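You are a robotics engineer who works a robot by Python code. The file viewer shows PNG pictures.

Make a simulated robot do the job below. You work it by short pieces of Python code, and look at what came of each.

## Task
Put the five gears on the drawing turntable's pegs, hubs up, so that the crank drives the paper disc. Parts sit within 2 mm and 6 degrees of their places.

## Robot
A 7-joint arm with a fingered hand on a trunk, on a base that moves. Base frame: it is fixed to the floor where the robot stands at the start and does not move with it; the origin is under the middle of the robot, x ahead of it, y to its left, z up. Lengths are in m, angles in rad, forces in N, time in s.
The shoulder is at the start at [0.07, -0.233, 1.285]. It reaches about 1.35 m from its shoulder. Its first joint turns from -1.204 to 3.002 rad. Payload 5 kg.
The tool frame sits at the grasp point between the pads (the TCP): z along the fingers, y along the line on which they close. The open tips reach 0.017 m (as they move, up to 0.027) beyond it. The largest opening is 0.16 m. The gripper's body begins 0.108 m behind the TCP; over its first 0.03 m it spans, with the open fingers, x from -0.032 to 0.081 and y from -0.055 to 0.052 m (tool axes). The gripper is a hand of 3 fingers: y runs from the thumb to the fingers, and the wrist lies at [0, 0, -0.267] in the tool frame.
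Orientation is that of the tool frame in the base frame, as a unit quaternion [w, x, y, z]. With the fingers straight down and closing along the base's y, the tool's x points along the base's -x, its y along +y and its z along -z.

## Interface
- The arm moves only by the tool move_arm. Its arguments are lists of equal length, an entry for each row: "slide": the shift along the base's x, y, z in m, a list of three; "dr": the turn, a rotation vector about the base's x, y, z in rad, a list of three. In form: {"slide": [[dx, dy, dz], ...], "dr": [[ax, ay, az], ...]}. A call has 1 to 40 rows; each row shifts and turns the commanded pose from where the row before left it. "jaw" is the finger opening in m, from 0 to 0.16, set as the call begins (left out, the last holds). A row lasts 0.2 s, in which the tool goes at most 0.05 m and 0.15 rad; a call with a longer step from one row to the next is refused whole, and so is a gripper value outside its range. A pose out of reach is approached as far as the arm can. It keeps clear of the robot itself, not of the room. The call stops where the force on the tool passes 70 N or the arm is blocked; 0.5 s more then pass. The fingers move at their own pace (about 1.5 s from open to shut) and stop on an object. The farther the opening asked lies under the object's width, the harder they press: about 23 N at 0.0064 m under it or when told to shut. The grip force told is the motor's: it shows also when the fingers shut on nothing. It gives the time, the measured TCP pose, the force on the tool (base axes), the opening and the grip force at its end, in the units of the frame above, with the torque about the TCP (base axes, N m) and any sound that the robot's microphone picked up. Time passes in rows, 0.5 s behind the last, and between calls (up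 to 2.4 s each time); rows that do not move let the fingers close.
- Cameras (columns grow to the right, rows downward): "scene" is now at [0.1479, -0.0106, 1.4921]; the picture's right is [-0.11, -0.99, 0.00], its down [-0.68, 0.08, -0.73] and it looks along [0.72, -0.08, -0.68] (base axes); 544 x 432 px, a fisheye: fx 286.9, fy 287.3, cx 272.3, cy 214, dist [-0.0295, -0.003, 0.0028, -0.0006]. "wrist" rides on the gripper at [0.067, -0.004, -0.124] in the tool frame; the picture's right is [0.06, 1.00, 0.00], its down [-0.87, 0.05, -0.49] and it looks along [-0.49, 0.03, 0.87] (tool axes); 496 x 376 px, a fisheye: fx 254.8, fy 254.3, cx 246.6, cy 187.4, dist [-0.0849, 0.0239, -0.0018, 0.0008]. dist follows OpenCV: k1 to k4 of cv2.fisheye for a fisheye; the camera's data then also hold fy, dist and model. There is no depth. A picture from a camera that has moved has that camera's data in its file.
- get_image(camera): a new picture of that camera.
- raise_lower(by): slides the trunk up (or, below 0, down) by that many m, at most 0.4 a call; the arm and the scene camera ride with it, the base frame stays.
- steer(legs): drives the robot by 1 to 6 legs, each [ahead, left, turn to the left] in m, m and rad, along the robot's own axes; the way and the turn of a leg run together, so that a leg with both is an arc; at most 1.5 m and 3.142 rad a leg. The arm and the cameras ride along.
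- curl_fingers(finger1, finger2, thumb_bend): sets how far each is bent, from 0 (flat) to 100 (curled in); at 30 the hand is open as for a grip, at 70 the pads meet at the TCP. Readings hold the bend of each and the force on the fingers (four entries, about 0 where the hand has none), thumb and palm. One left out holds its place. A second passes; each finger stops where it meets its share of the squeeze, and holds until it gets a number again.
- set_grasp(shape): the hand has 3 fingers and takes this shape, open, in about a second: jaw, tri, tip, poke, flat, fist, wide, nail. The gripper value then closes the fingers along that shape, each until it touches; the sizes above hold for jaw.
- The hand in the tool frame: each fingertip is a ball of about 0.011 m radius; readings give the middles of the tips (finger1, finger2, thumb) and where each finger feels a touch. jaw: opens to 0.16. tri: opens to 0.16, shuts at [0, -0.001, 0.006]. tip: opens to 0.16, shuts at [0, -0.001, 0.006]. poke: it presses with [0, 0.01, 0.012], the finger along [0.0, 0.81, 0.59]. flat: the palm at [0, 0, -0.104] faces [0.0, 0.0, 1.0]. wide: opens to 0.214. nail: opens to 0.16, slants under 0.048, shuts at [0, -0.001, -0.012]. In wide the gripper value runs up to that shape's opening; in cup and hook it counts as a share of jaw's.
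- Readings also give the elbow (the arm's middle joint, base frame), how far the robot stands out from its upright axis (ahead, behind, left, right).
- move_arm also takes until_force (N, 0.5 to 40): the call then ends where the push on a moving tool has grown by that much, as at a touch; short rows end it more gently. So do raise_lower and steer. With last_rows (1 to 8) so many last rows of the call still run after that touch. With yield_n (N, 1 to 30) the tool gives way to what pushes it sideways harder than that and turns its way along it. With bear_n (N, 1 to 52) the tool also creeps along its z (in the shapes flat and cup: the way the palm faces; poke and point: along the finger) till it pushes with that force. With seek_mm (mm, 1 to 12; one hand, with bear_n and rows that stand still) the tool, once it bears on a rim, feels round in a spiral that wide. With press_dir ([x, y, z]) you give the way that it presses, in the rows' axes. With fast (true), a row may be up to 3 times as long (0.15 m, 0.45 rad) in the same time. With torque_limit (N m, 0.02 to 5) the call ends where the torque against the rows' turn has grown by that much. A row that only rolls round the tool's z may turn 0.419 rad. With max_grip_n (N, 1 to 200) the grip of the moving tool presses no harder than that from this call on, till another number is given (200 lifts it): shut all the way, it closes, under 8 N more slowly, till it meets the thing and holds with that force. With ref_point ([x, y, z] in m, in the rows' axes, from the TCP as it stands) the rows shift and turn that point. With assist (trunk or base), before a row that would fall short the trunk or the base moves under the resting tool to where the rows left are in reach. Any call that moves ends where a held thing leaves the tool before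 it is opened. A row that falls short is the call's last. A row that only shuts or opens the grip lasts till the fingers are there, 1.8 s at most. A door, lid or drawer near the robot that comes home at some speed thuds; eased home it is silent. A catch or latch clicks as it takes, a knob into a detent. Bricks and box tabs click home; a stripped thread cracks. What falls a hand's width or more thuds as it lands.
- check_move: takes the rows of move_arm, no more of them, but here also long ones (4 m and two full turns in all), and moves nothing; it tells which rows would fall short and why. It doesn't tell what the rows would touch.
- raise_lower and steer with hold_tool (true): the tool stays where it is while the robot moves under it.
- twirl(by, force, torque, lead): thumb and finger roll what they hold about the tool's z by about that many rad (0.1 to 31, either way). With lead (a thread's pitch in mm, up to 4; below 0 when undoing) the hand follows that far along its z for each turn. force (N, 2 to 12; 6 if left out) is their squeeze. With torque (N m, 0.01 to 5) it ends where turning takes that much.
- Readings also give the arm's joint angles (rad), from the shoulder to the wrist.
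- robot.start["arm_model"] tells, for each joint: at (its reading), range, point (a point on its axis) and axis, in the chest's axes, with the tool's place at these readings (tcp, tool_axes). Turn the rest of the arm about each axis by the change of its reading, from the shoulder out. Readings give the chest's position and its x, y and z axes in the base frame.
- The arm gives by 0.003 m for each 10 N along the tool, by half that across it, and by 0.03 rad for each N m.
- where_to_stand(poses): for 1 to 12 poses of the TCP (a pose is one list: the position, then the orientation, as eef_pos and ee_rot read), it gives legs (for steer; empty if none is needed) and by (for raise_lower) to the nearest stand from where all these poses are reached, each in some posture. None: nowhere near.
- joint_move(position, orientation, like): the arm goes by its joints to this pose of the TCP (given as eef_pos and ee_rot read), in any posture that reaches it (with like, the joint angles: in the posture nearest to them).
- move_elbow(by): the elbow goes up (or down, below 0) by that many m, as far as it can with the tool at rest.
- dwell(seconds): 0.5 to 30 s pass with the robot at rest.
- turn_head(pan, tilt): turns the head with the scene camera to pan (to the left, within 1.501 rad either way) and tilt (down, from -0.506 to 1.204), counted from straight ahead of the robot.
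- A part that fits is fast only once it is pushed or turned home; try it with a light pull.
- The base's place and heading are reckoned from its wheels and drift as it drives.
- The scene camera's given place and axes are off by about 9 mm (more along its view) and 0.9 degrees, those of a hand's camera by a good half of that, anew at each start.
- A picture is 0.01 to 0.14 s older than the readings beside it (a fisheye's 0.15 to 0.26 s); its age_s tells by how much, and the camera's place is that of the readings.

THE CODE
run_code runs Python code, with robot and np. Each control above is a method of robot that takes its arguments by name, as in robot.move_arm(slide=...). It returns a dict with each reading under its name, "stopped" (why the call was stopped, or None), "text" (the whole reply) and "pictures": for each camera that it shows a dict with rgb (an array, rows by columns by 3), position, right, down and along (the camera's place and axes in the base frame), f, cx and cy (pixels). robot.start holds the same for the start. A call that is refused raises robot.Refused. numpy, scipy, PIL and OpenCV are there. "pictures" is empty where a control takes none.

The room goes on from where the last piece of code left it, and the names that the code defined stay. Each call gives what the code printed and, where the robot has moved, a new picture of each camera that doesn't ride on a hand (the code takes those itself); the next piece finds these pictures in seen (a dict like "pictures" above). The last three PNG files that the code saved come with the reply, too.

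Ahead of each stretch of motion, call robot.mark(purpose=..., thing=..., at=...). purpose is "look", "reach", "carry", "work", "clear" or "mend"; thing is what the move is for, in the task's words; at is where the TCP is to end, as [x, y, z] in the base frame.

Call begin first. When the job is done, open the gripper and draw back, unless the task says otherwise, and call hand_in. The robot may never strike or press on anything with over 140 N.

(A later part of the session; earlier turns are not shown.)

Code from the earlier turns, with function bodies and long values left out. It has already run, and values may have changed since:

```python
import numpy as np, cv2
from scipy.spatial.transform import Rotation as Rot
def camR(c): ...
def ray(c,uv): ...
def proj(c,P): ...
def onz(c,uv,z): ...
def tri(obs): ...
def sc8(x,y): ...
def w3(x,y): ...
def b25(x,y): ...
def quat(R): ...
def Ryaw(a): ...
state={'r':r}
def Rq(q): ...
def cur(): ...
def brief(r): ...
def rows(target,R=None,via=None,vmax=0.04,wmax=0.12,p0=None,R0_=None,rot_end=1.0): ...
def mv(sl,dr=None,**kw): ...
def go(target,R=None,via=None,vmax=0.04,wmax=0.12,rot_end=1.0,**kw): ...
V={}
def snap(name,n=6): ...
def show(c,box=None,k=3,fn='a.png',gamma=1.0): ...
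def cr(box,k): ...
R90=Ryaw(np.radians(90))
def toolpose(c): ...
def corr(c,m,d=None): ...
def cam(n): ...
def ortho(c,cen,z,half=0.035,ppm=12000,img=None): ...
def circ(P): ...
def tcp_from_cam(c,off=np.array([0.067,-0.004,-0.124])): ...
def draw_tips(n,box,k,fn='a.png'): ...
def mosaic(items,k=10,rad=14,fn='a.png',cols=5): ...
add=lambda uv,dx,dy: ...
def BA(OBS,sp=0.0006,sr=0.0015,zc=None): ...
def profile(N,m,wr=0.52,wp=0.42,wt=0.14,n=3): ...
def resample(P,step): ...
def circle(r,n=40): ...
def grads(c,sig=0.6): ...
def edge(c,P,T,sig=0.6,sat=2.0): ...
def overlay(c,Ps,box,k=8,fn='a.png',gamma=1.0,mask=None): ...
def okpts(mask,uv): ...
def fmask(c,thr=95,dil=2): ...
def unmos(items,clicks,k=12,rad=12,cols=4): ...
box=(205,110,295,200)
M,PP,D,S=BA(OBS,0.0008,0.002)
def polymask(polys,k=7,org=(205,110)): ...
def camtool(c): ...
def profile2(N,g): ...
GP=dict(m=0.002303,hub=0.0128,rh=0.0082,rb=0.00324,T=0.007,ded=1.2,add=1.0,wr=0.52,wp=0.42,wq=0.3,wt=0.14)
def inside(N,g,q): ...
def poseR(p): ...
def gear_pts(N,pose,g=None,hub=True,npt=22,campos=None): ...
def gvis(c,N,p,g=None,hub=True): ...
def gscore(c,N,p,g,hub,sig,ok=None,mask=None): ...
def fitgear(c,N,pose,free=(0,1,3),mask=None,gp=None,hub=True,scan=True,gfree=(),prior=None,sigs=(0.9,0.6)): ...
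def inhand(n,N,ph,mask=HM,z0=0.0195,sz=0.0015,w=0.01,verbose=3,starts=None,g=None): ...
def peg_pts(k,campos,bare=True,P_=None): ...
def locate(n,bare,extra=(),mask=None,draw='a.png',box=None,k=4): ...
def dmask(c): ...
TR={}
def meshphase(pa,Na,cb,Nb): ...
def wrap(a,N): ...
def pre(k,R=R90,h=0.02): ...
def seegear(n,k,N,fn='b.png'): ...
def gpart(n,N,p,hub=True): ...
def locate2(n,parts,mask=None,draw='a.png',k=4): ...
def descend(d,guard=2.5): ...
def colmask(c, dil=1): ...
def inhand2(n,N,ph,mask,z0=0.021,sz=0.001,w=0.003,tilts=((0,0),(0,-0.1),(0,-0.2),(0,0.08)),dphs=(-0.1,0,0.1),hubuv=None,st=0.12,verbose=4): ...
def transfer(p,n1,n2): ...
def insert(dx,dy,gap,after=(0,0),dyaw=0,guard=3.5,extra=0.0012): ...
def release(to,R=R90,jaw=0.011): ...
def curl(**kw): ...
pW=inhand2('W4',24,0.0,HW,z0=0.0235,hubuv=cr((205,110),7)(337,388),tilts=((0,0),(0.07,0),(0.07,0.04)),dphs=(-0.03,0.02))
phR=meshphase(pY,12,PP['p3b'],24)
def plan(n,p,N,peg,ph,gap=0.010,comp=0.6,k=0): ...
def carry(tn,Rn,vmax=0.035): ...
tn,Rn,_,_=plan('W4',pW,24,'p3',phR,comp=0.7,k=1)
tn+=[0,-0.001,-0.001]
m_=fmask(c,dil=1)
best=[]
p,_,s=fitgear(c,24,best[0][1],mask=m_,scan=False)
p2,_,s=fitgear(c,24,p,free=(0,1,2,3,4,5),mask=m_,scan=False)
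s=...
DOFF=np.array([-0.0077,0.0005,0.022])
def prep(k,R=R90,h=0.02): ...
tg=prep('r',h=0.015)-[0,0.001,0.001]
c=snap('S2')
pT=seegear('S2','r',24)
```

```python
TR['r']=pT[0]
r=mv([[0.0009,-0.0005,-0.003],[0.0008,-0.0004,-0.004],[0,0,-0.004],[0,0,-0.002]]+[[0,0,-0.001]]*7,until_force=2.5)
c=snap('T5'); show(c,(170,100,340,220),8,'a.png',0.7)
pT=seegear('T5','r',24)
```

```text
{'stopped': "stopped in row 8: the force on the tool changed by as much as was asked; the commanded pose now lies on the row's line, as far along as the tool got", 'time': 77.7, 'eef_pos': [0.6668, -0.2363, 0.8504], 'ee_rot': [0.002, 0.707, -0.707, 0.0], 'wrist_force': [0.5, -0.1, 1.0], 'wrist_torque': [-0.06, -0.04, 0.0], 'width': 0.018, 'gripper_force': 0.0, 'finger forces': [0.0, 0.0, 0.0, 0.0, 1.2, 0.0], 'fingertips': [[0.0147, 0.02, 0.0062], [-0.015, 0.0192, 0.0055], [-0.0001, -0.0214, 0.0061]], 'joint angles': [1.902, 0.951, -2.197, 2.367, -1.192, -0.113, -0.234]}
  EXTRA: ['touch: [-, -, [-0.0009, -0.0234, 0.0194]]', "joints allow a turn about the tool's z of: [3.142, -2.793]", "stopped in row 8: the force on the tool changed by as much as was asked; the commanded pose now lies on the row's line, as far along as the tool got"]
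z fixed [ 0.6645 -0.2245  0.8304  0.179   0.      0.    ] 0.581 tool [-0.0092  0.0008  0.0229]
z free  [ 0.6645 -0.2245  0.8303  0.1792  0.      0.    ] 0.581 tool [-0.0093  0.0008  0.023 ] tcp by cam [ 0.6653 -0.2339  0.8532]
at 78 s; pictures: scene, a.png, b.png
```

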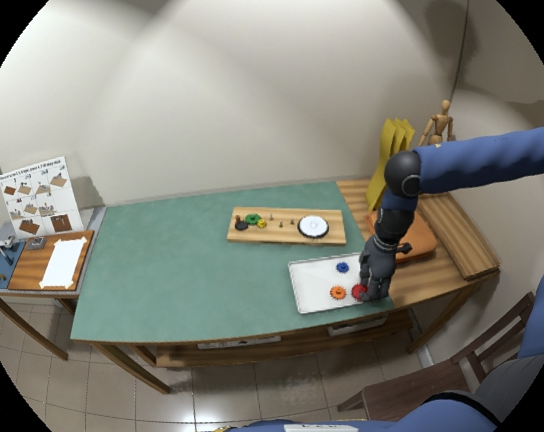

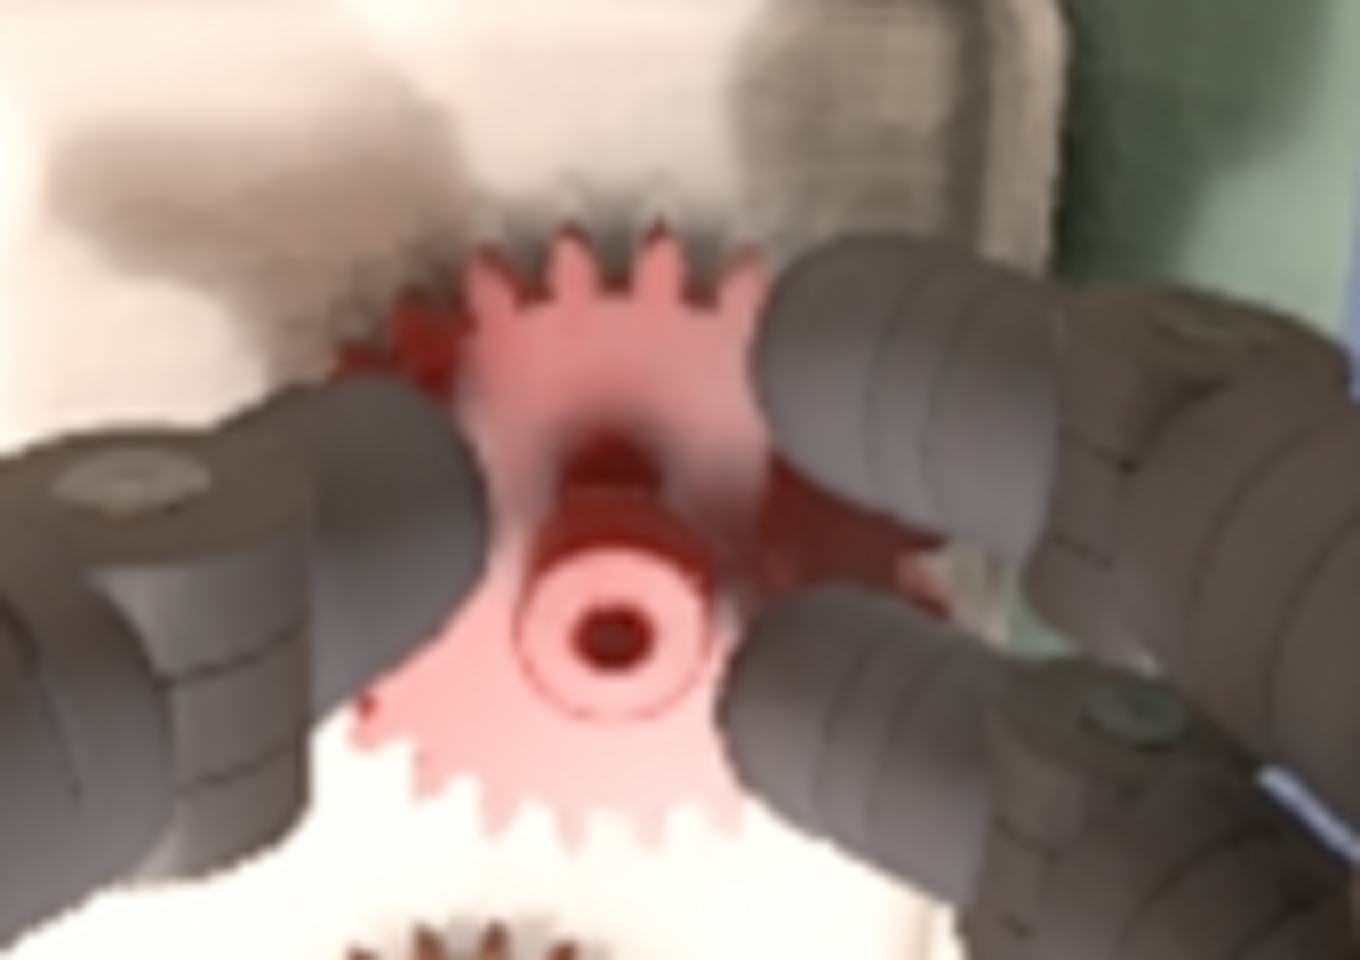

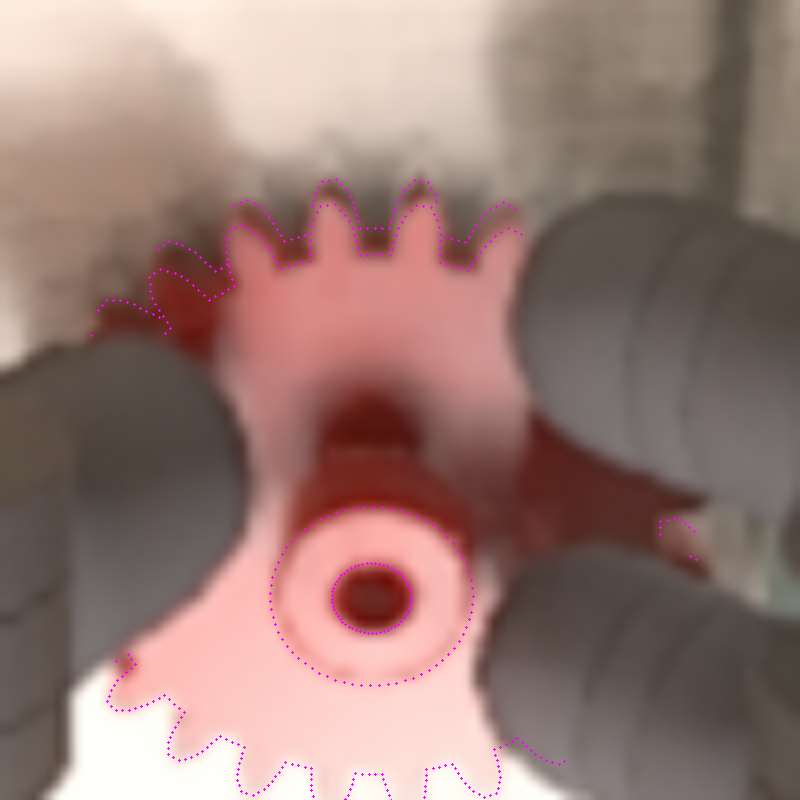

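```python
robot.mark(purpose="reach",thing="red gear",at=[0.666,-0.235,0.85])
mv([[0,0.0012,0],[0,0,-0.0006],[0,0,-0.0005]]+[[0,0,0]]*3,jaw=0.0,max_grip_n=10); print(state['r']['bend'])
c=snap('U11'); show(c,(170,100,340,220),8,'a.png',0.7)
```

```text
{'stopped': None, 'time': 79.4, 'eef_pos': [0.6666, -0.2354, 0.85], 'ee_rot': [0.003, 0.707, -0.707, -0.001], 'wrist_force': [0.0, -0.1, 1.3], 'wrist_torque': [0.04, 0.06, 0.01], 'width': 0.009, 'gripper_force': 10.0, 'finger forces': [0.0, 6.5, 0.0, 0.0, 5.0, 0.0], 'fingertips': [[0.0145, 0.0036, 0.0035], [-0.015, 0.0146, 0.0064], [0.0, -0.0163, 0.0029]], 'joint angles': [1.899, 0.948, -2.197, 2.365, -1.19, -0.115, -0.232]}
  EXTRA: ['mean force: [-0.21, -0.2, 2.14]', 'touch: [-, [-0.0137, 0.0066, 0.0095], [-0.0037, -0.0063, 0.0058]]', "joints allow a turn about the tool's z of: [3.142, -2.793]"]
[72.0, 69.0, 67.0]
at 79 s; pictures: scene, a.png
```

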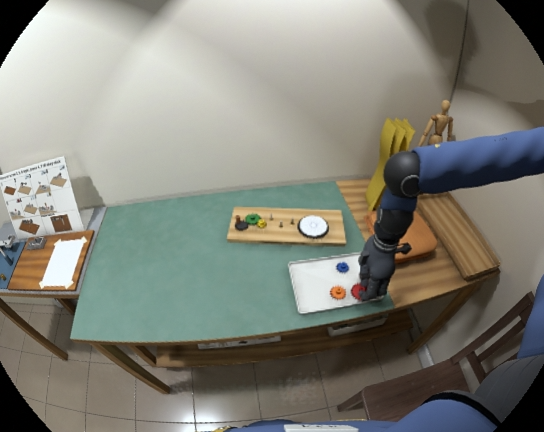

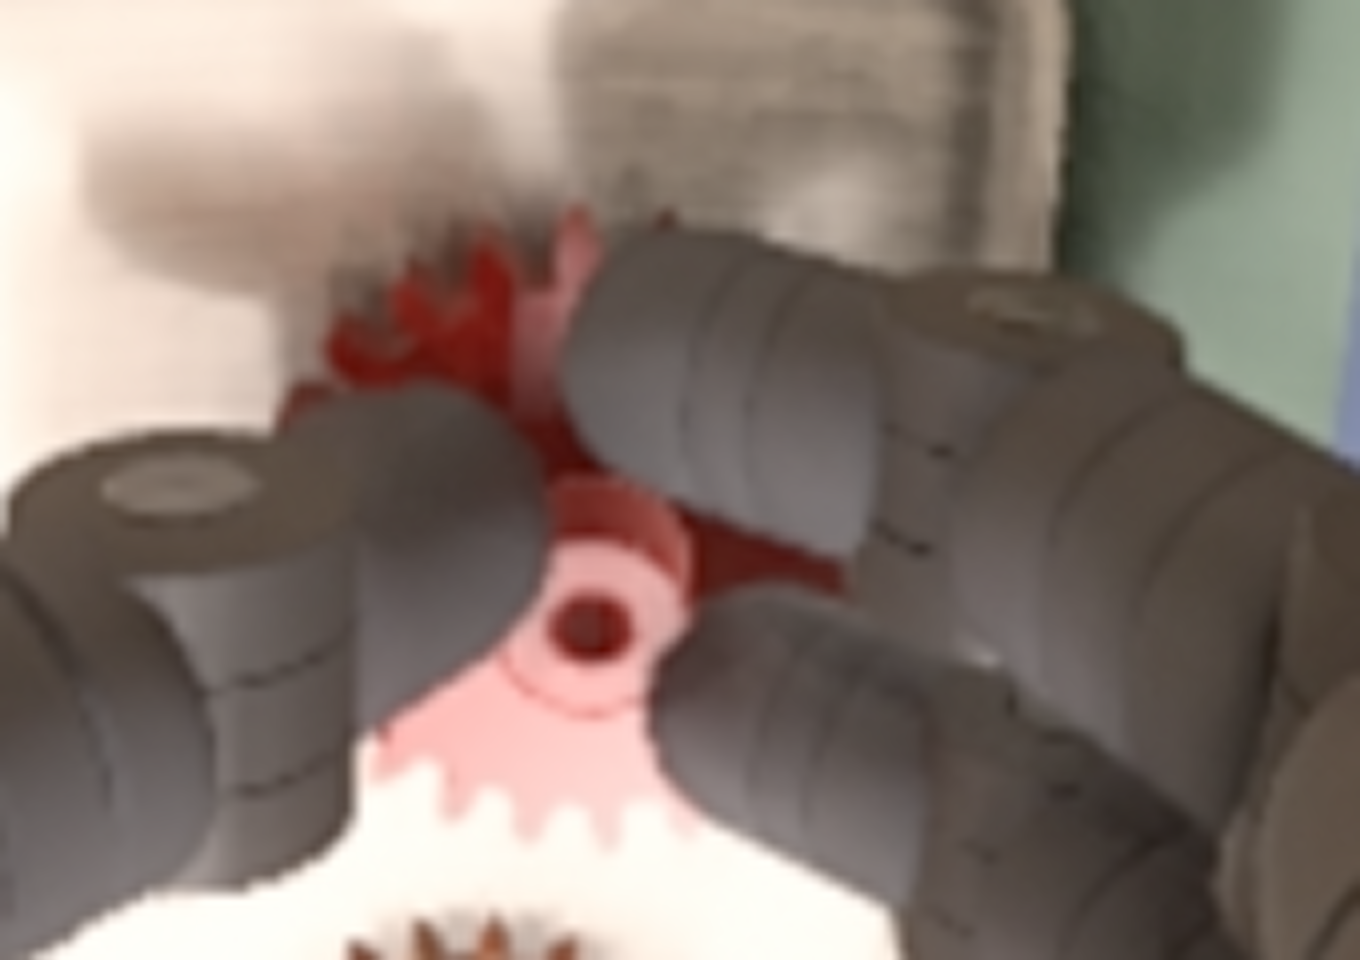

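```python
robot.mark(purpose="carry",thing="red gear",at=[0.669,-0.235,0.866])
mv([[0,0,0.001],[0.0003,0,0.002],[0.0007,0,0.004],[0.001,0,0.006],[0.001,0,0.004]]); print(state['r']['bend'])
c=snap('W5'); show(c,(205,115,295,215),10,'a.png',0.6)
```

```text
{'stopped': 'stopped in row 5: the held thing left the tool; the commanded pose is now the measured one', 'time': 80.9, 'eef_pos': [0.6694, -0.2362, 0.8629], 'ee_rot': [0.003, 0.707, -0.707, -0.001], 'wrist_force': [0.0, -0.8, 0.1], 'wrist_torque': [0.01, 0.03, -0.02], 'width': 0.0006, 'gripper_force': 9.7, 'finger forces': [0.0, 0.1, 0.0, 0.1, 0.1, 0.0], 'fingertips': [[0.0149, 0.0036, 0.004], [-0.0152, 0.0053, 0.0037], [-0.0007, -0.0096, 0.0018]], 'joint angles': [1.918, 0.951, -2.182, 2.372, -1.208, -0.089, -0.225]}
  EXTRA: ["joints allow a turn about the tool's z of: [3.142, -2.793]", 'stopped in row 5: the held thing left the tool; the commanded pose is now the measured one']
[73.0, 72.0, 71.0]
at 81 s; pictures: scene, a.png
```

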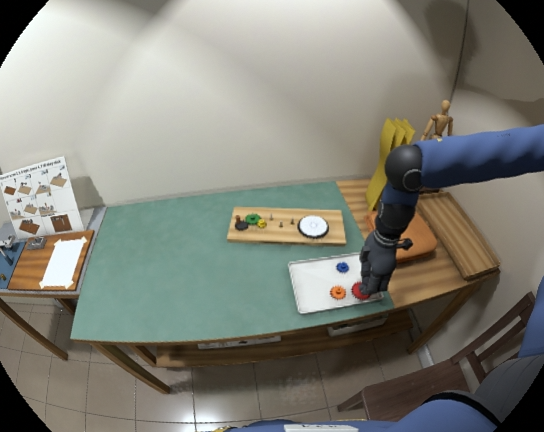

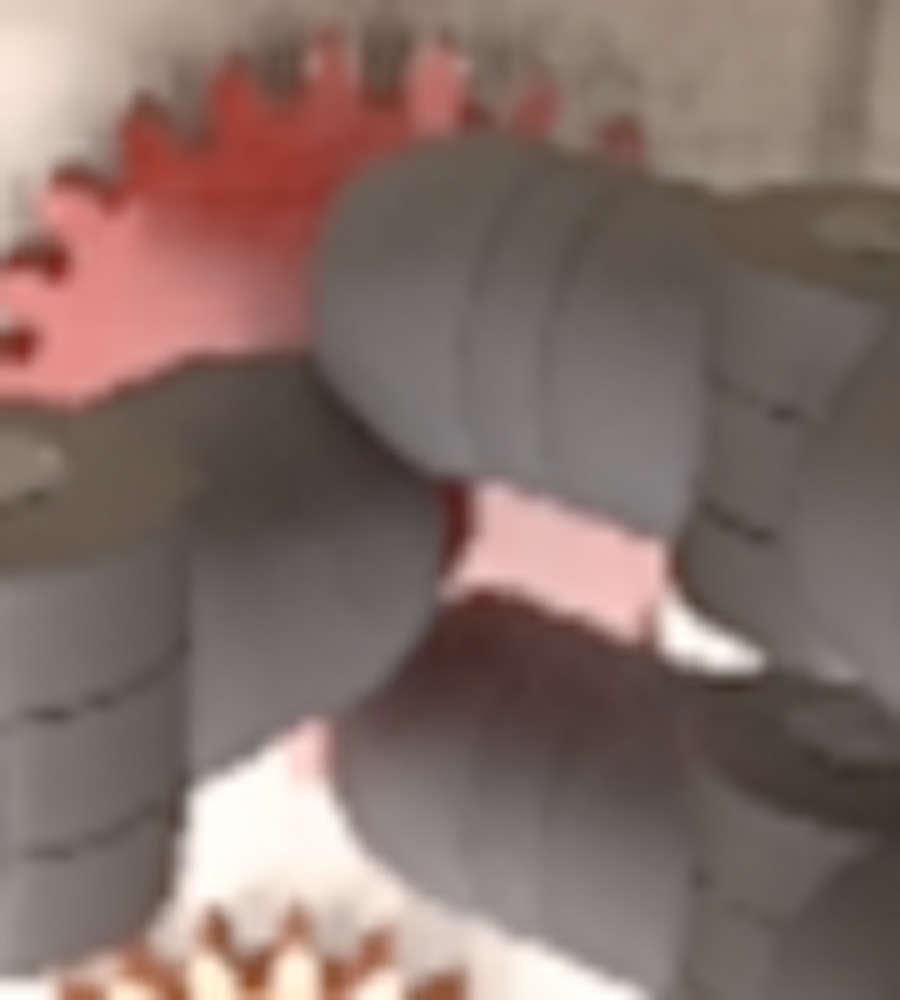

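```python
robot.mark(purpose="mend",thing="red gear",at=[0.672,-0.23,0.89])
mv([[0,0.001,0.006],[0.001,0.002,0.011],[0.001,0.002,0.008],[0,0.001,0.003]])
r=robot.set_grasp(shape='nail'); state['r']=r; brief(r); print(r['bend'],r['shape'])
c=snap('Y'); show(c)
```

```text
{'stopped': None, 'time': 82.1, 'eef_pos': [0.6695, -0.2294, 0.8908], 'ee_rot': [0.002, 0.707, -0.707, 0.0], 'wrist_force': [1.0, 0.3, -0.2], 'wrist_torque': [-0.01, 0.02, -0.01], 'width': 0.0001, 'gripper_force': 10.2, 'finger forces': [0.0, 0.0, 0.1, 0.0, 0.0, 0.0], 'fingertips': [[0.0154, 0.0032, 0.0056], [-0.0143, 0.0043, 0.0039], [0.0003, -0.0091, 0.0036]], 'joint angles': [1.957, 0.948, -2.149, 2.388, -1.237, -0.037, -0.199]}
  EXTRA: ["joints allow a turn about the tool's z of: [3.142, -2.793]"]
{'stopped': None, 'time': 83.0, 'eef_pos': [0.6692, -0.2296, 0.8905], 'ee_rot': [0.003, 0.707, -0.707, -0.001], 'wrist_force': [0.2, -0.1, -0.6], 'wrist_torque': [-0.02, -0.02, 0.01], 'width': 0.1593, 'gripper_force': 0.1, 'finger forces': [0.0, 0.0, 0.1, 0.0, 0.0, 0.0], 'fingertips': [[0.0153, 0.0809, 0.0103], [-0.0146, 0.0859, 0.0076], [0.0015, -0.0853, 0.0076]], 'joint angles': [1.957, 0.948, -2.15, 2.388, -1.239, -0.035, -0.199]}
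[34.0, 32.0, 32.0] nail
at 83 s; pictures: scene, a.png
```

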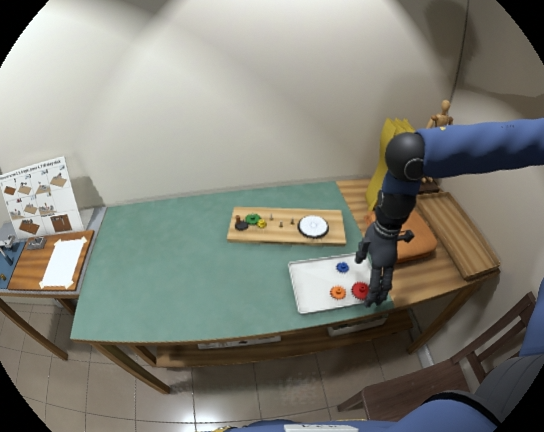

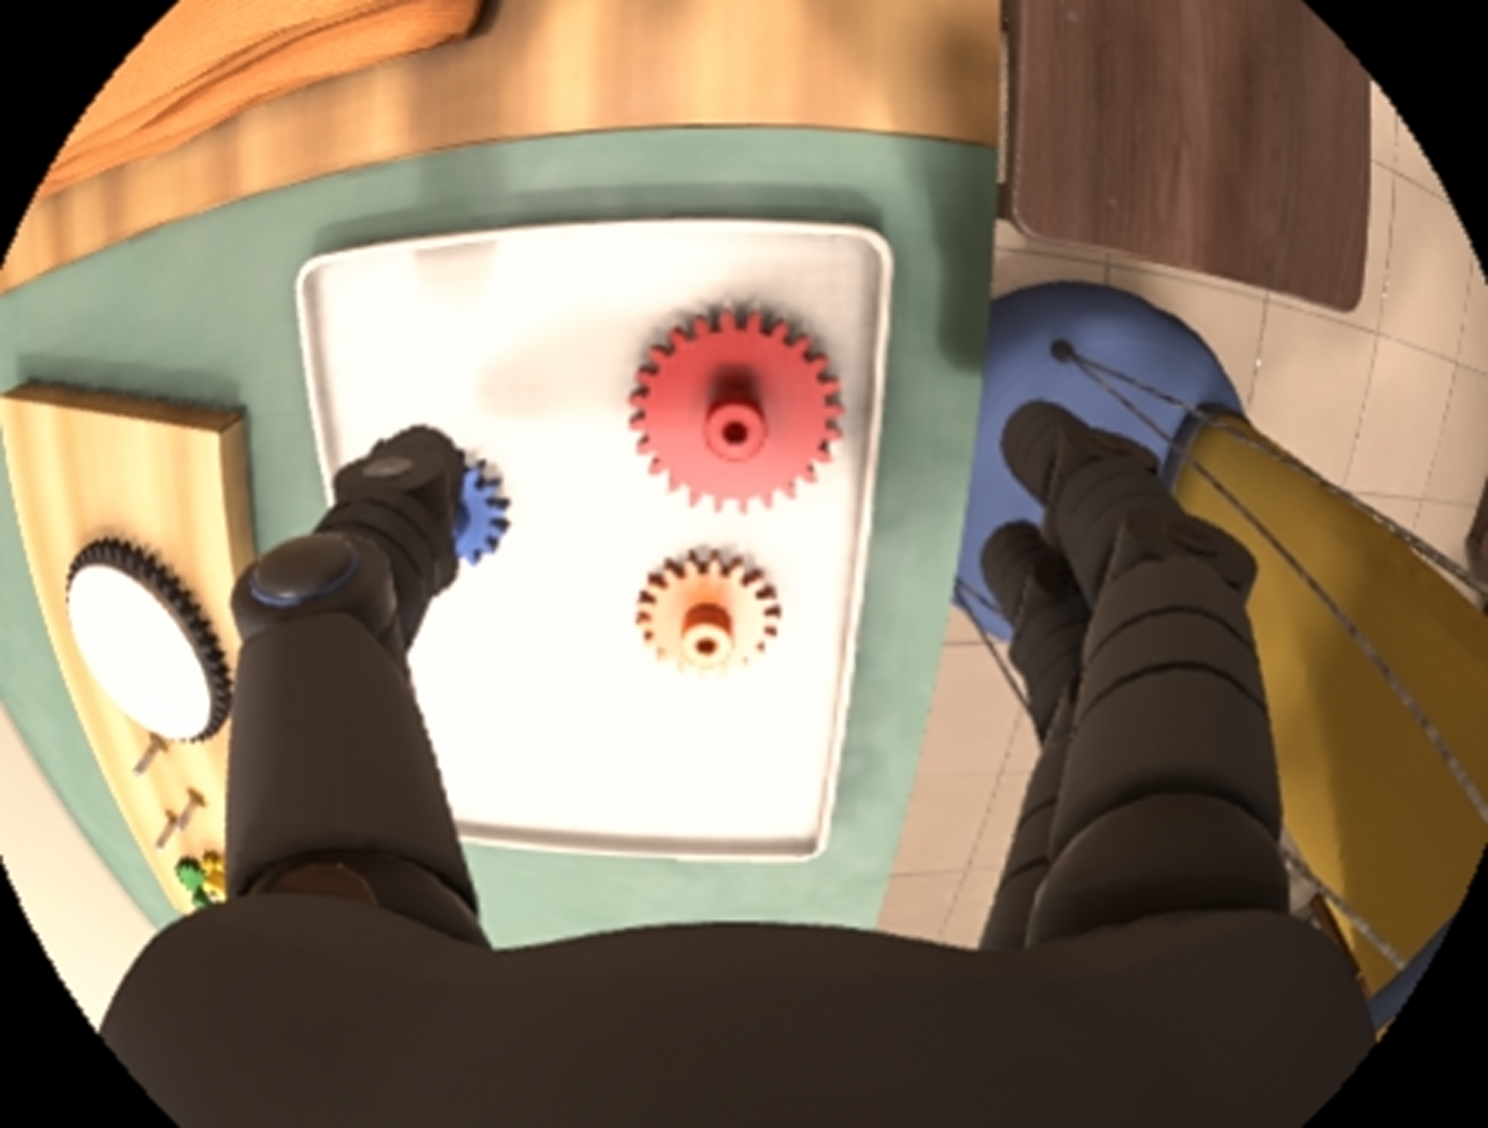

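```python
TR['r']=np.r_[0.669,-0.229,0.8304,0,0,0]
pT=seegear('Y','r',24); TR['r']=pT[0]
tg=np.r_[TR['r'][:2]+[0.002,0.0],0.868]
sl,dr=rows(tg,R90,vmax=0.005)
mv([[0,0,0]]*2+sl,[[0,0,0]]*2+dr,jaw=0.02); print(state['r']['bend'])
c=snap('Y2'); show(c); show(c,(170,100,340,240),8,'b.png',0.6)
```

```text
z fixed [ 0.6701 -0.228   0.8304  0.1359  0.      0.    ] 0.624 tool [ 0.0009 -0.001   0.0624]
z free  [ 0.6701 -0.2274  0.8288  0.1362  0.      0.    ] 0.627 tool [ 0.0004 -0.0009  0.064 ] tcp by cam [ 0.6693 -0.2276  0.8928]
{'stopped': None, 'time': 87.7, 'eef_pos': [0.6735, -0.2284, 0.8684], 'ee_rot': [0.0, 0.708, -0.707, 0.001], 'wrist_force': [-0.4, 0.0, -0.1], 'wrist_torque': [0.03, 0.0, 0.01], 'width': 0.0204, 'gripper_force': 0.1, 'finger forces': [0.0, 0.0, 0.1, 0.0, 0.0, 0.0], 'fingertips': [[0.0149, 0.02, -0.0122], [-0.0149, 0.021, -0.0111], [0.0006, -0.0227, -0.0129]], 'joint angles': [1.927, 0.935, -2.171, 2.372, -1.211, -0.079, -0.208]}
  EXTRA: ["joints allow a turn about the tool's z of: [3.142, -2.793]"]
[71.0, 70.0, 56.0]
at 88 s; pictures: scene, a.png, b.png
```

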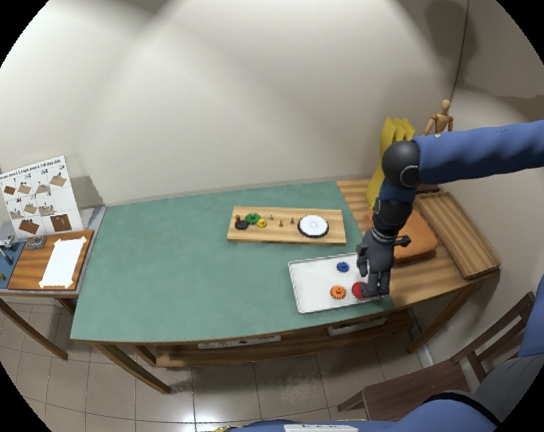

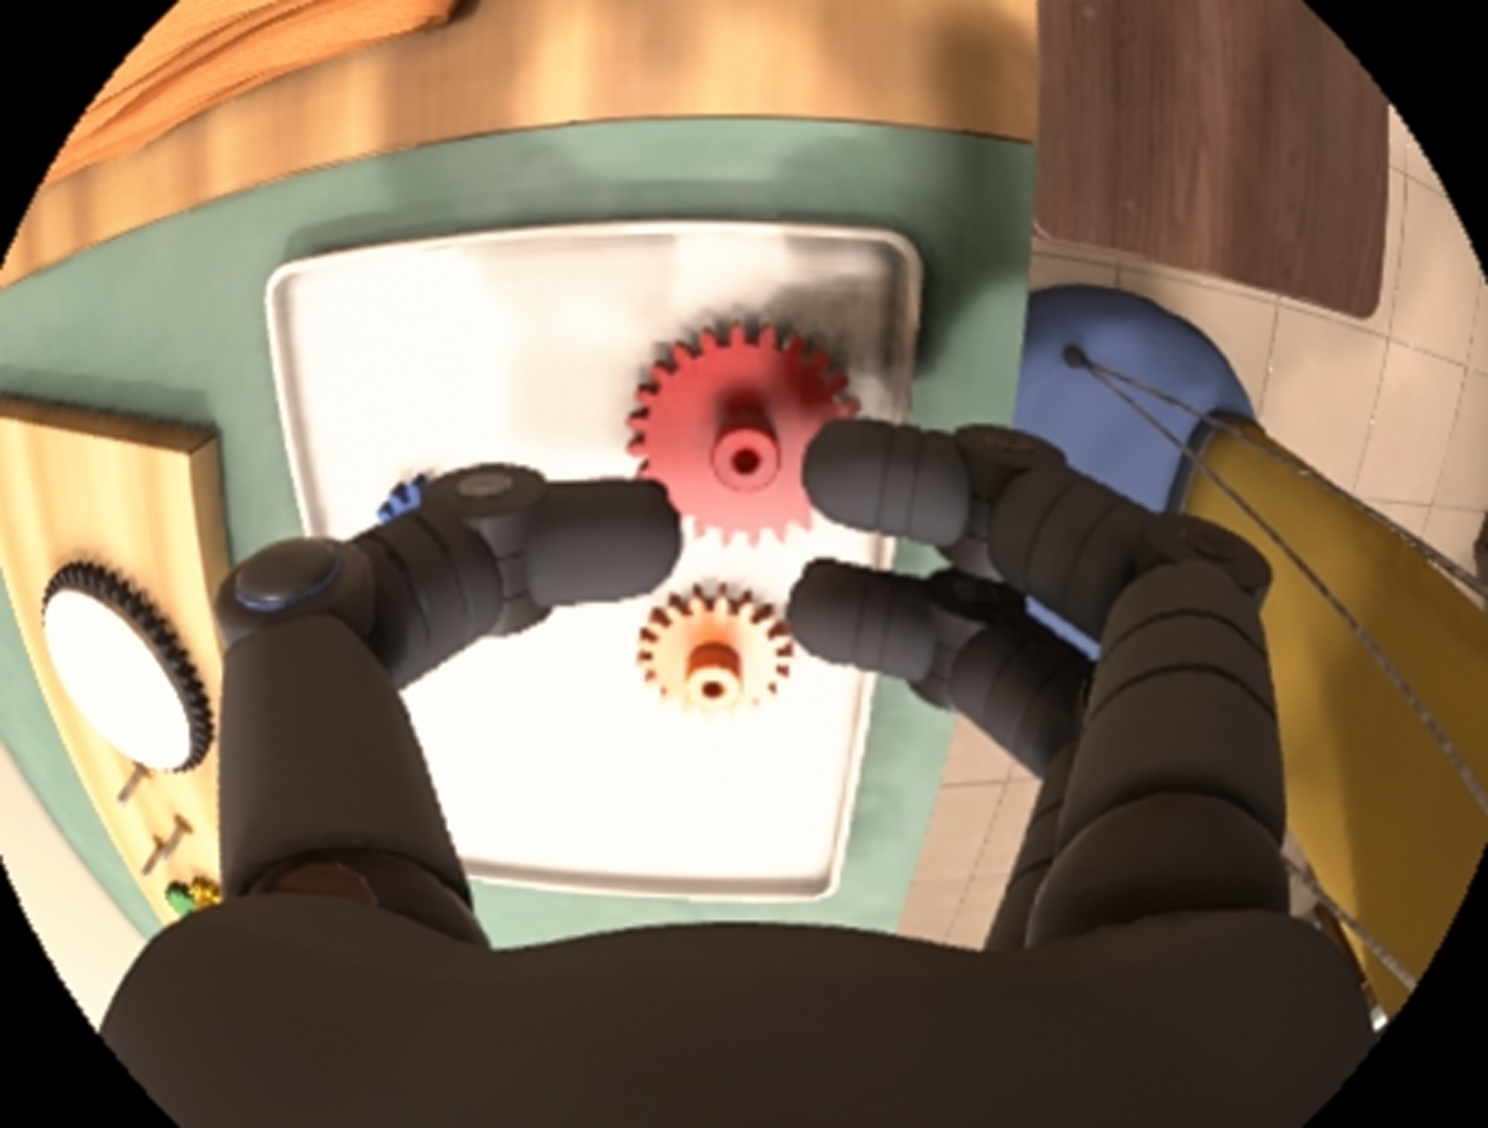

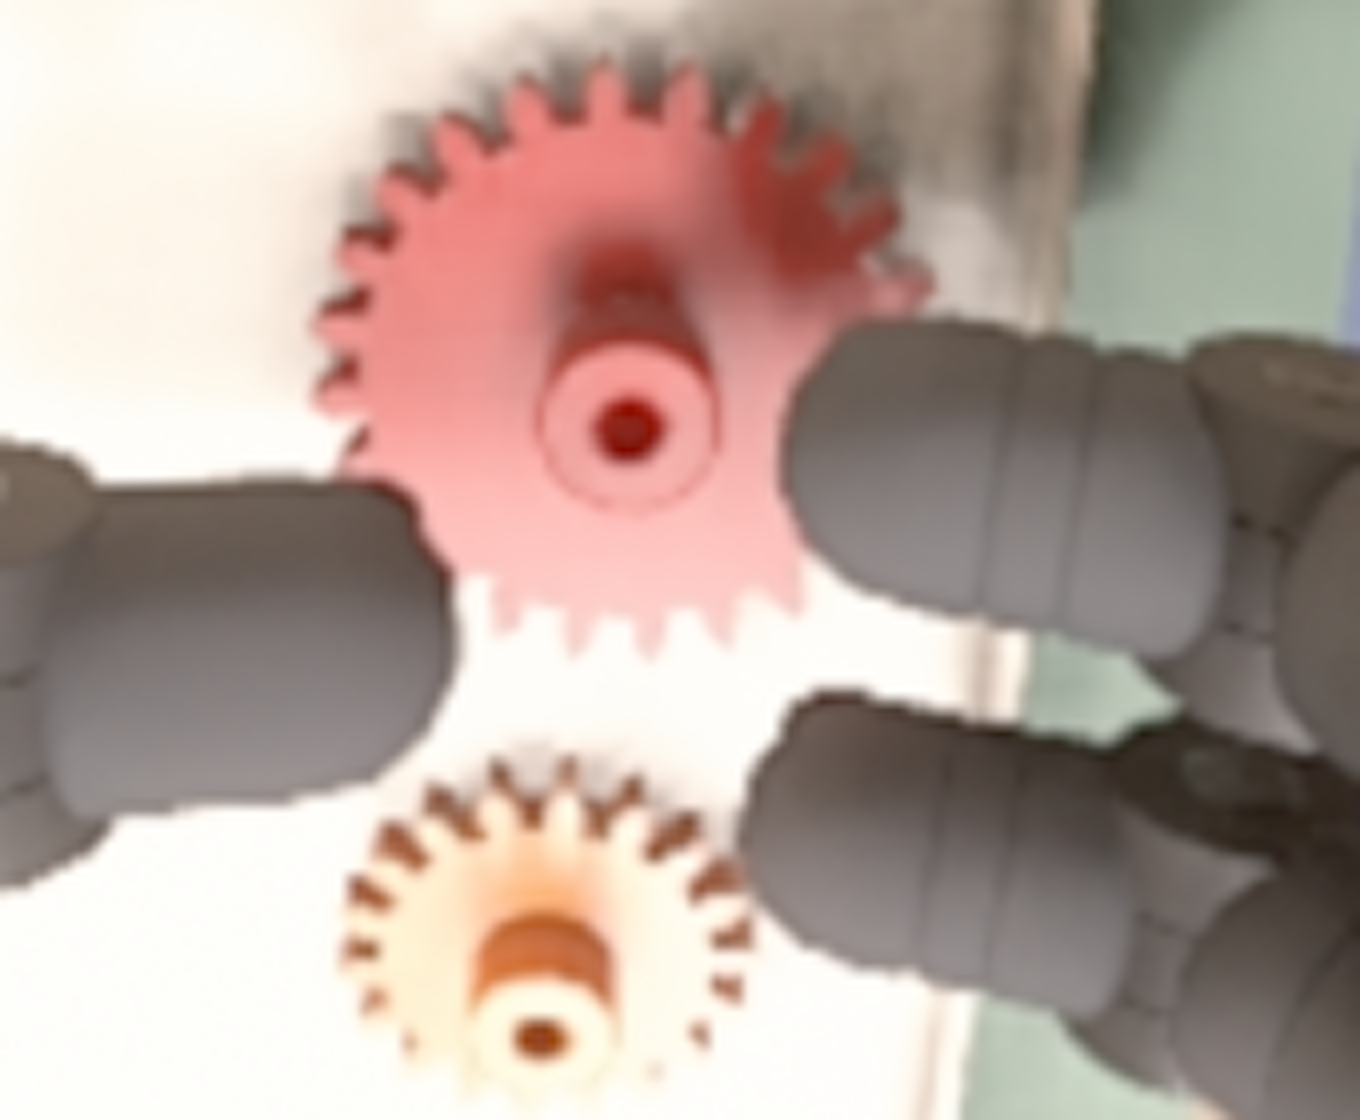

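```python
pT=seegear('Y2','r',24); TR['r']=pT[0]
t,R=pT[2],pT[3]; g=(R.T@(pT[0][:3]-t)+R.T@(pT[1][:3]-t))/2
d=R@(np.r_[g[:2]-[0.0008,0.0025],0]); print(d)
robot.mark(purpose="reach",thing="red gear",at=[0.673,-0.229,0.834])
r=mv([[d[0]/2,d[1]/2,-0.005]]*2+[[0,0,-0.005]]*3+[[0,0,-0.003],[0,0,-0.002]]+[[0,0,-0.001]]*9,until_force=2.5)
c=snap('Y3'); show(c,(170,110,340,240),8,'a.png',0.6)
pT=seegear('Y3','r',24)
```

```text
z fixed [ 0.6707 -0.2299  0.8304  0.1352  0.      0.    ] 0.611 tool [0.0021 0.0017 0.0397]
z free  [ 0.6707 -0.229   0.8279  0.1354  0.      0.    ] 0.621 tool [0.0013 0.0017 0.0422] tcp by cam [ 0.6724 -0.2281  0.8701]
[ 0.0008 -0.0009 -0.    ]
{'stopped': "stopped in row 16: the force on the tool changed by as much as was asked; the commanded pose now lies on the row's line, as far along as the tool got", 'time': 91.7, 'eef_pos': [0.6751, -0.2292, 0.8293], 'ee_rot': [0.0, 0.708, -0.707, 0.001], 'wrist_force': [0.0, 0.1, 1.2], 'wrist_torque': [0.04, 0.03, 0.02], 'width': 0.0207, 'gripper_force': 0.2, 'finger forces': [0.0, 1.4, 0.1, 0.0, 0.0, 0.0], 'fingertips': [[0.0149, 0.02, -0.0122], [-0.0152, 0.0199, -0.0119], [0.0006, -0.0227, -0.0129]], 'joint angles': [1.857, 0.927, -2.194, 2.339, -1.173, -0.147, -0.237]}
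  EXTRA: ['touch: [-, [-0.0154, 0.0189, -0.0034], -]', "joints allow a turn about the tool's z of: [3.142, -2.793]", "stopped in row 16: the force on the tool changed by as much as was asked; the commanded pose now lies on the row's line, as far along as the tool got"]
z fixed [ 0.671  -0.2292  0.8304  0.1338  0.      0.    ] 0.602 tool [0.0011 0.0028 0.0015]
z free  [ 0.671  -0.2289  0.8297  0.1339  0.      0.    ] 0.601 tool [0.0008 0.0028 0.0022] tcp by cam [ 0.6738 -0.2281  0.8319]
at 92 s; pictures: scene, a.png, b.png
```

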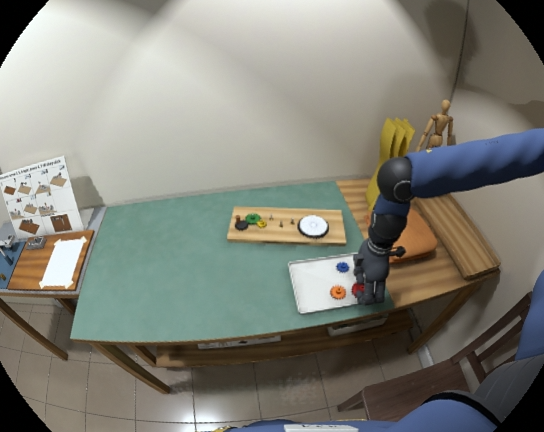

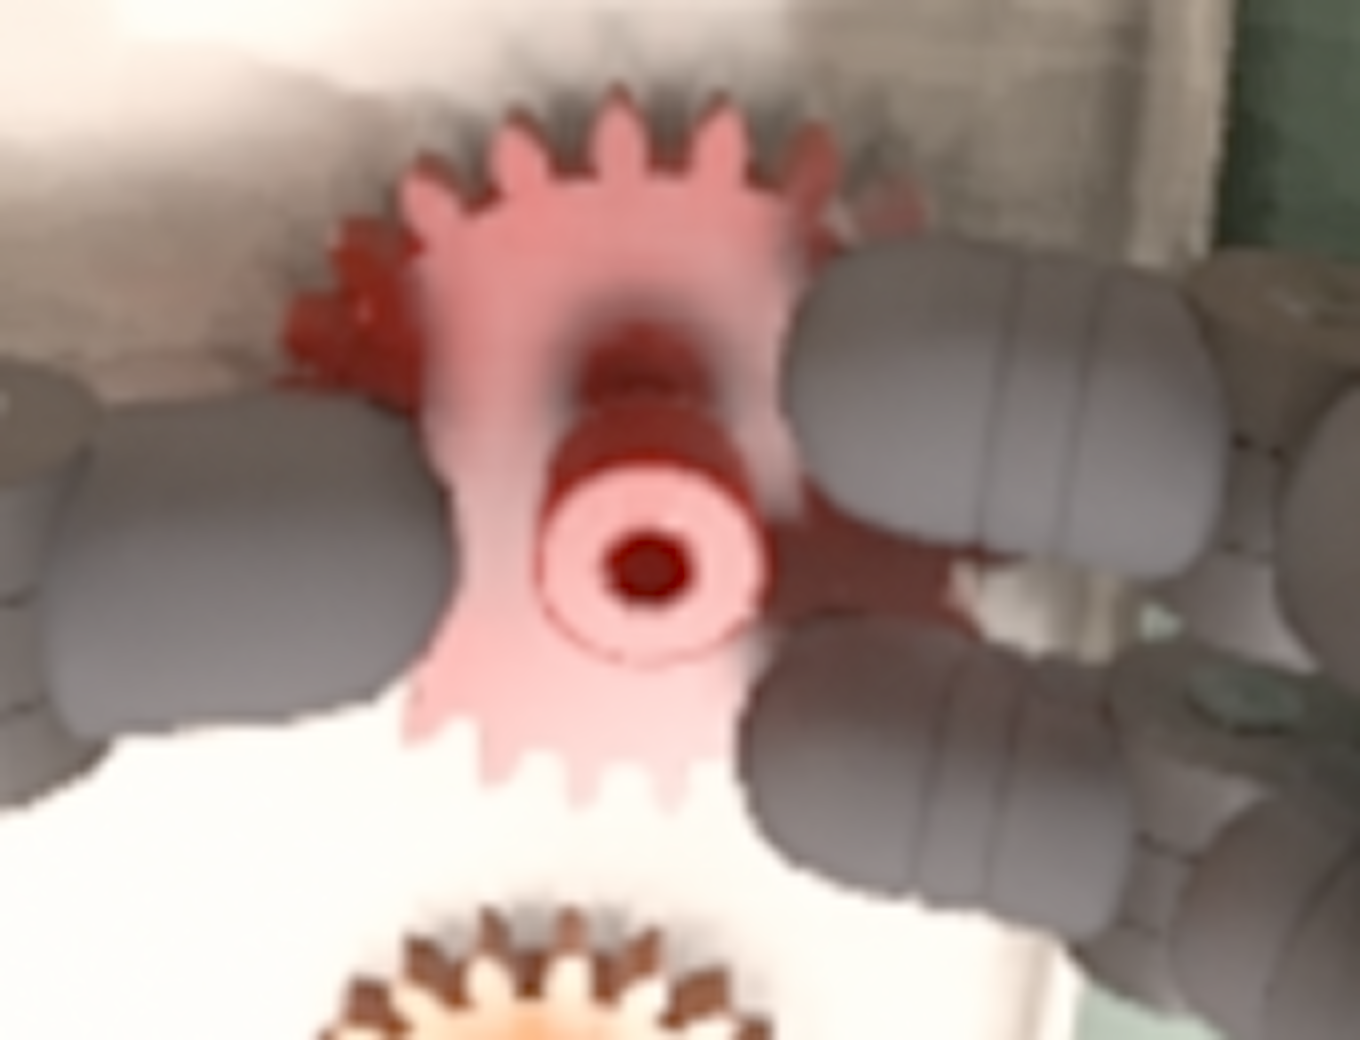

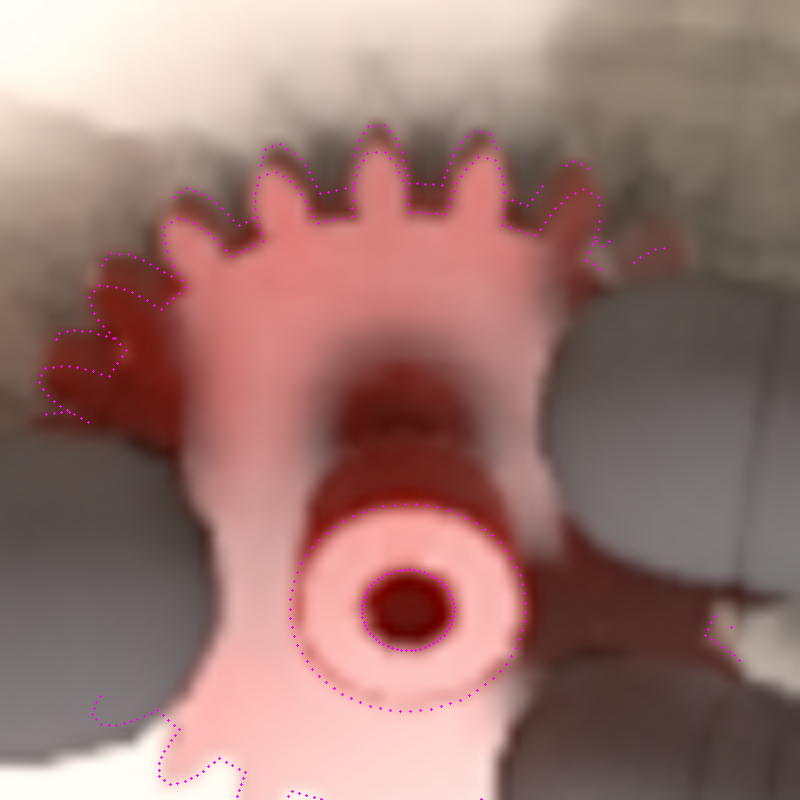

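```python
mv([[0,0,0.0003]]+[[0,0,0]]*5,jaw=0.0,max_grip_n=8); print(state['r']['bend'])
c=snap('Y4'); show(c,(170,110,340,240),8,'a.png',0.6)
```

```text
{'stopped': None, 'time': 93.5, 'eef_pos': [0.6751, -0.2291, 0.8298], 'ee_rot': [-0.001, 0.708, -0.707, 0.001], 'wrist_force': [-0.3, -0.5, -0.1], 'wrist_torque': [0.01, -0.02, 0.01], 'width': 0.0004, 'gripper_force': 7.7, 'finger forces': [5.0, 3.5, 0.0, 0.1, 6.1, 0.1], 'fingertips': [[0.0148, 0.011, -0.0117], [-0.0151, 0.0064, -0.0126], [-0.0001, -0.0131, -0.0143]], 'joint angles': [1.859, 0.925, -2.192, 2.34, -1.175, -0.147, -0.234]}
  EXTRA: ['mean force: [0.18, -0.03, 0.33]', 'touch: [[0.0076, 0.0081, -0.0123], [-0.007, 0.0036, -0.0131], [0.0024, -0.0046, -0.0135]]', "joints allow a turn about the tool's z of: [3.142, -2.793]"]
[74.0, 76.0, 85.0]
at 94 s; pictures: scene, a.png
```

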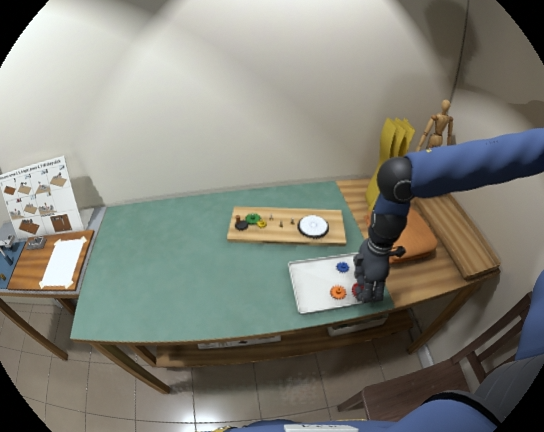

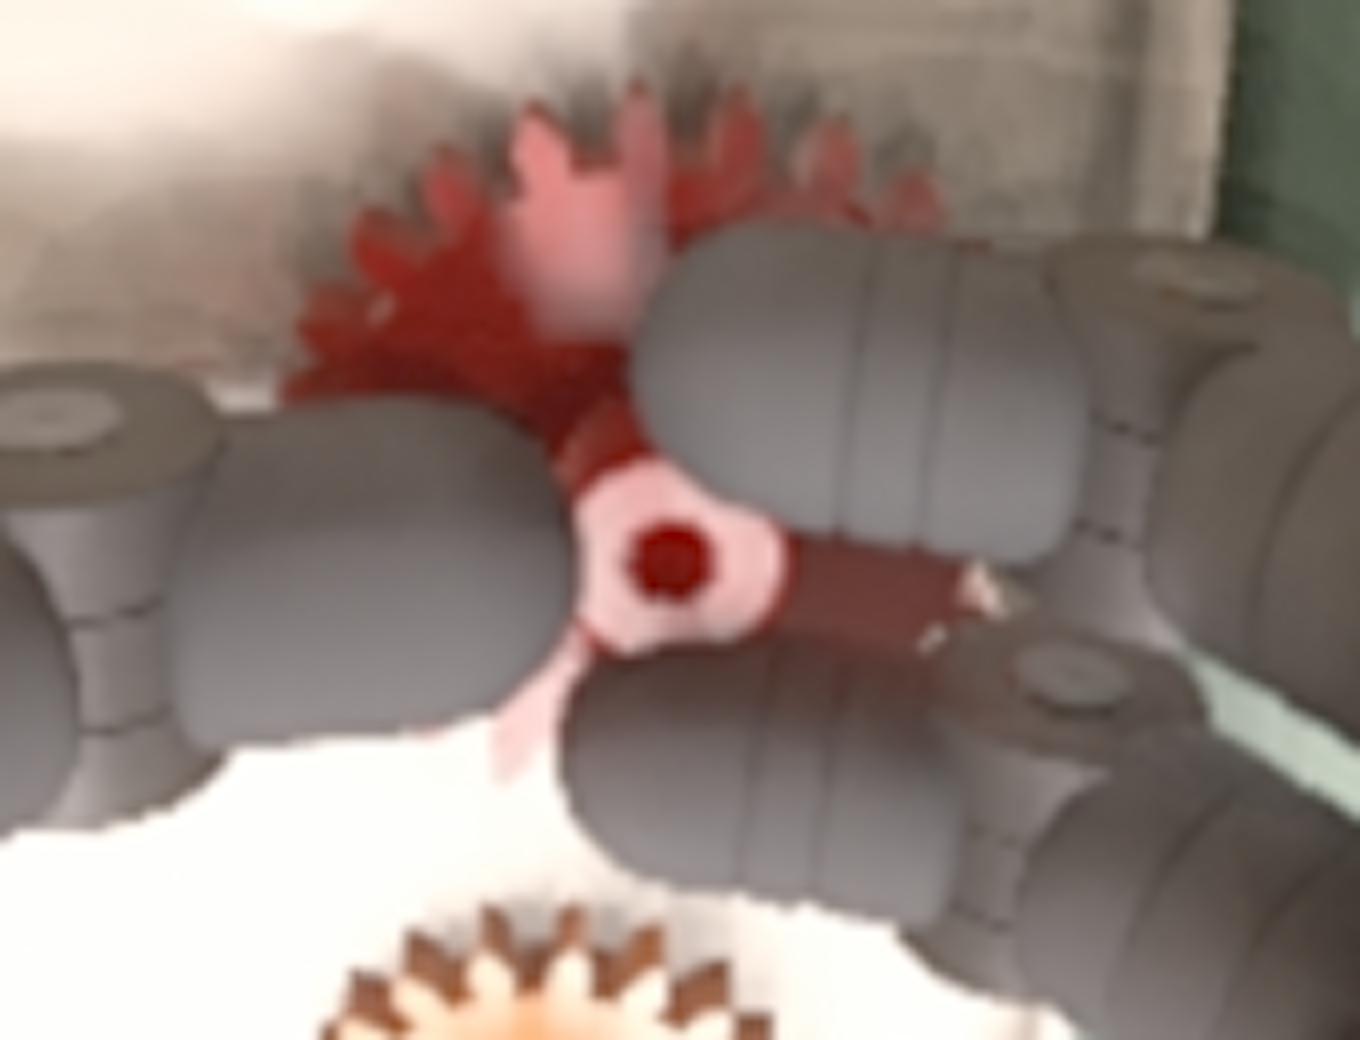

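```python
robot.mark(purpose="carry",thing="red gear",at=[0.678,-0.228,0.852])
mv([[0,0,0.001],[0.0003,0,0.003],[0.0007,0,0.006],[0.001,0,0.008],[0.001,0,0.004]]); print(state['r']['bend'])
c=snap('Y5'); show(c,(195,110,305,220),9,'a.png',0.6)
for yaw in (-80,-90):
    sl,dr=rows([0.967,-0.0085,0.885],Ryaw(np.radians(yaw)),via=[[0.68,-0.228,0.92],[0.95,-0.02,0.93]],wmax=0.14)
    print(len(sl),np.sum(dr,0),robot.check_move(slide=sl,dr=dr)['text'])
```

```text
{'stopped': None, 'time': 94.8, 'eef_pos': [0.676, -0.2301, 0.8528], 'ee_rot': [-0.001, 0.708, -0.707, 0.001], 'wrist_force': [0.3, 1.2, 0.3], 'wrist_torque': [-0.01, -0.01, -0.03], 'width': 0.0, 'gripper_force': 7.9, 'finger forces': [5.3, 3.7, 0.0, 0.1, 6.1, 0.0], 'fingertips': [[0.0148, 0.011, -0.0117], [-0.0153, 0.0068, -0.013], [0.0001, -0.0135, -0.0127]], 'joint angles': [1.892, 0.934, -2.171, 2.353, -1.201, -0.106, -0.225]}
  EXTRA: ['touch: [[0.0086, 0.0055, -0.012], [-0.0069, 0.0036, -0.0118], [0.0028, -0.0042, -0.0127]]', "joints allow a turn about the tool's z of: [3.142, -2.793]"]
[74.0, 76.0, 85.0]
24 [ 0.0042  0.0004 -2.9685] every row is in reach
fingertips at the last pose, as now bent (base frame): [[0.976, 0.009, 0.897], [0.977, -0.021, 0.898], [0.955, -0.01, 0.898]]
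25 [-0.0044 -0.      3.1402] would fall short: row 23, 24, 25 (row 23: joint 3, 7 at its end (1 is at the shoulder); short by 0.011 m and 0.087 rad; another posture of the arm reaches the last pose; with assist the robot looks for a place from which the rows are in reach)
fingertips at the last pose, as now bent (base frame): [[0.978, 0.007, 0.897], [0.974, -0.023, 0.898], [0.954, -0.008, 0.898]]
at 95 s; pictures: scene, a.png
```

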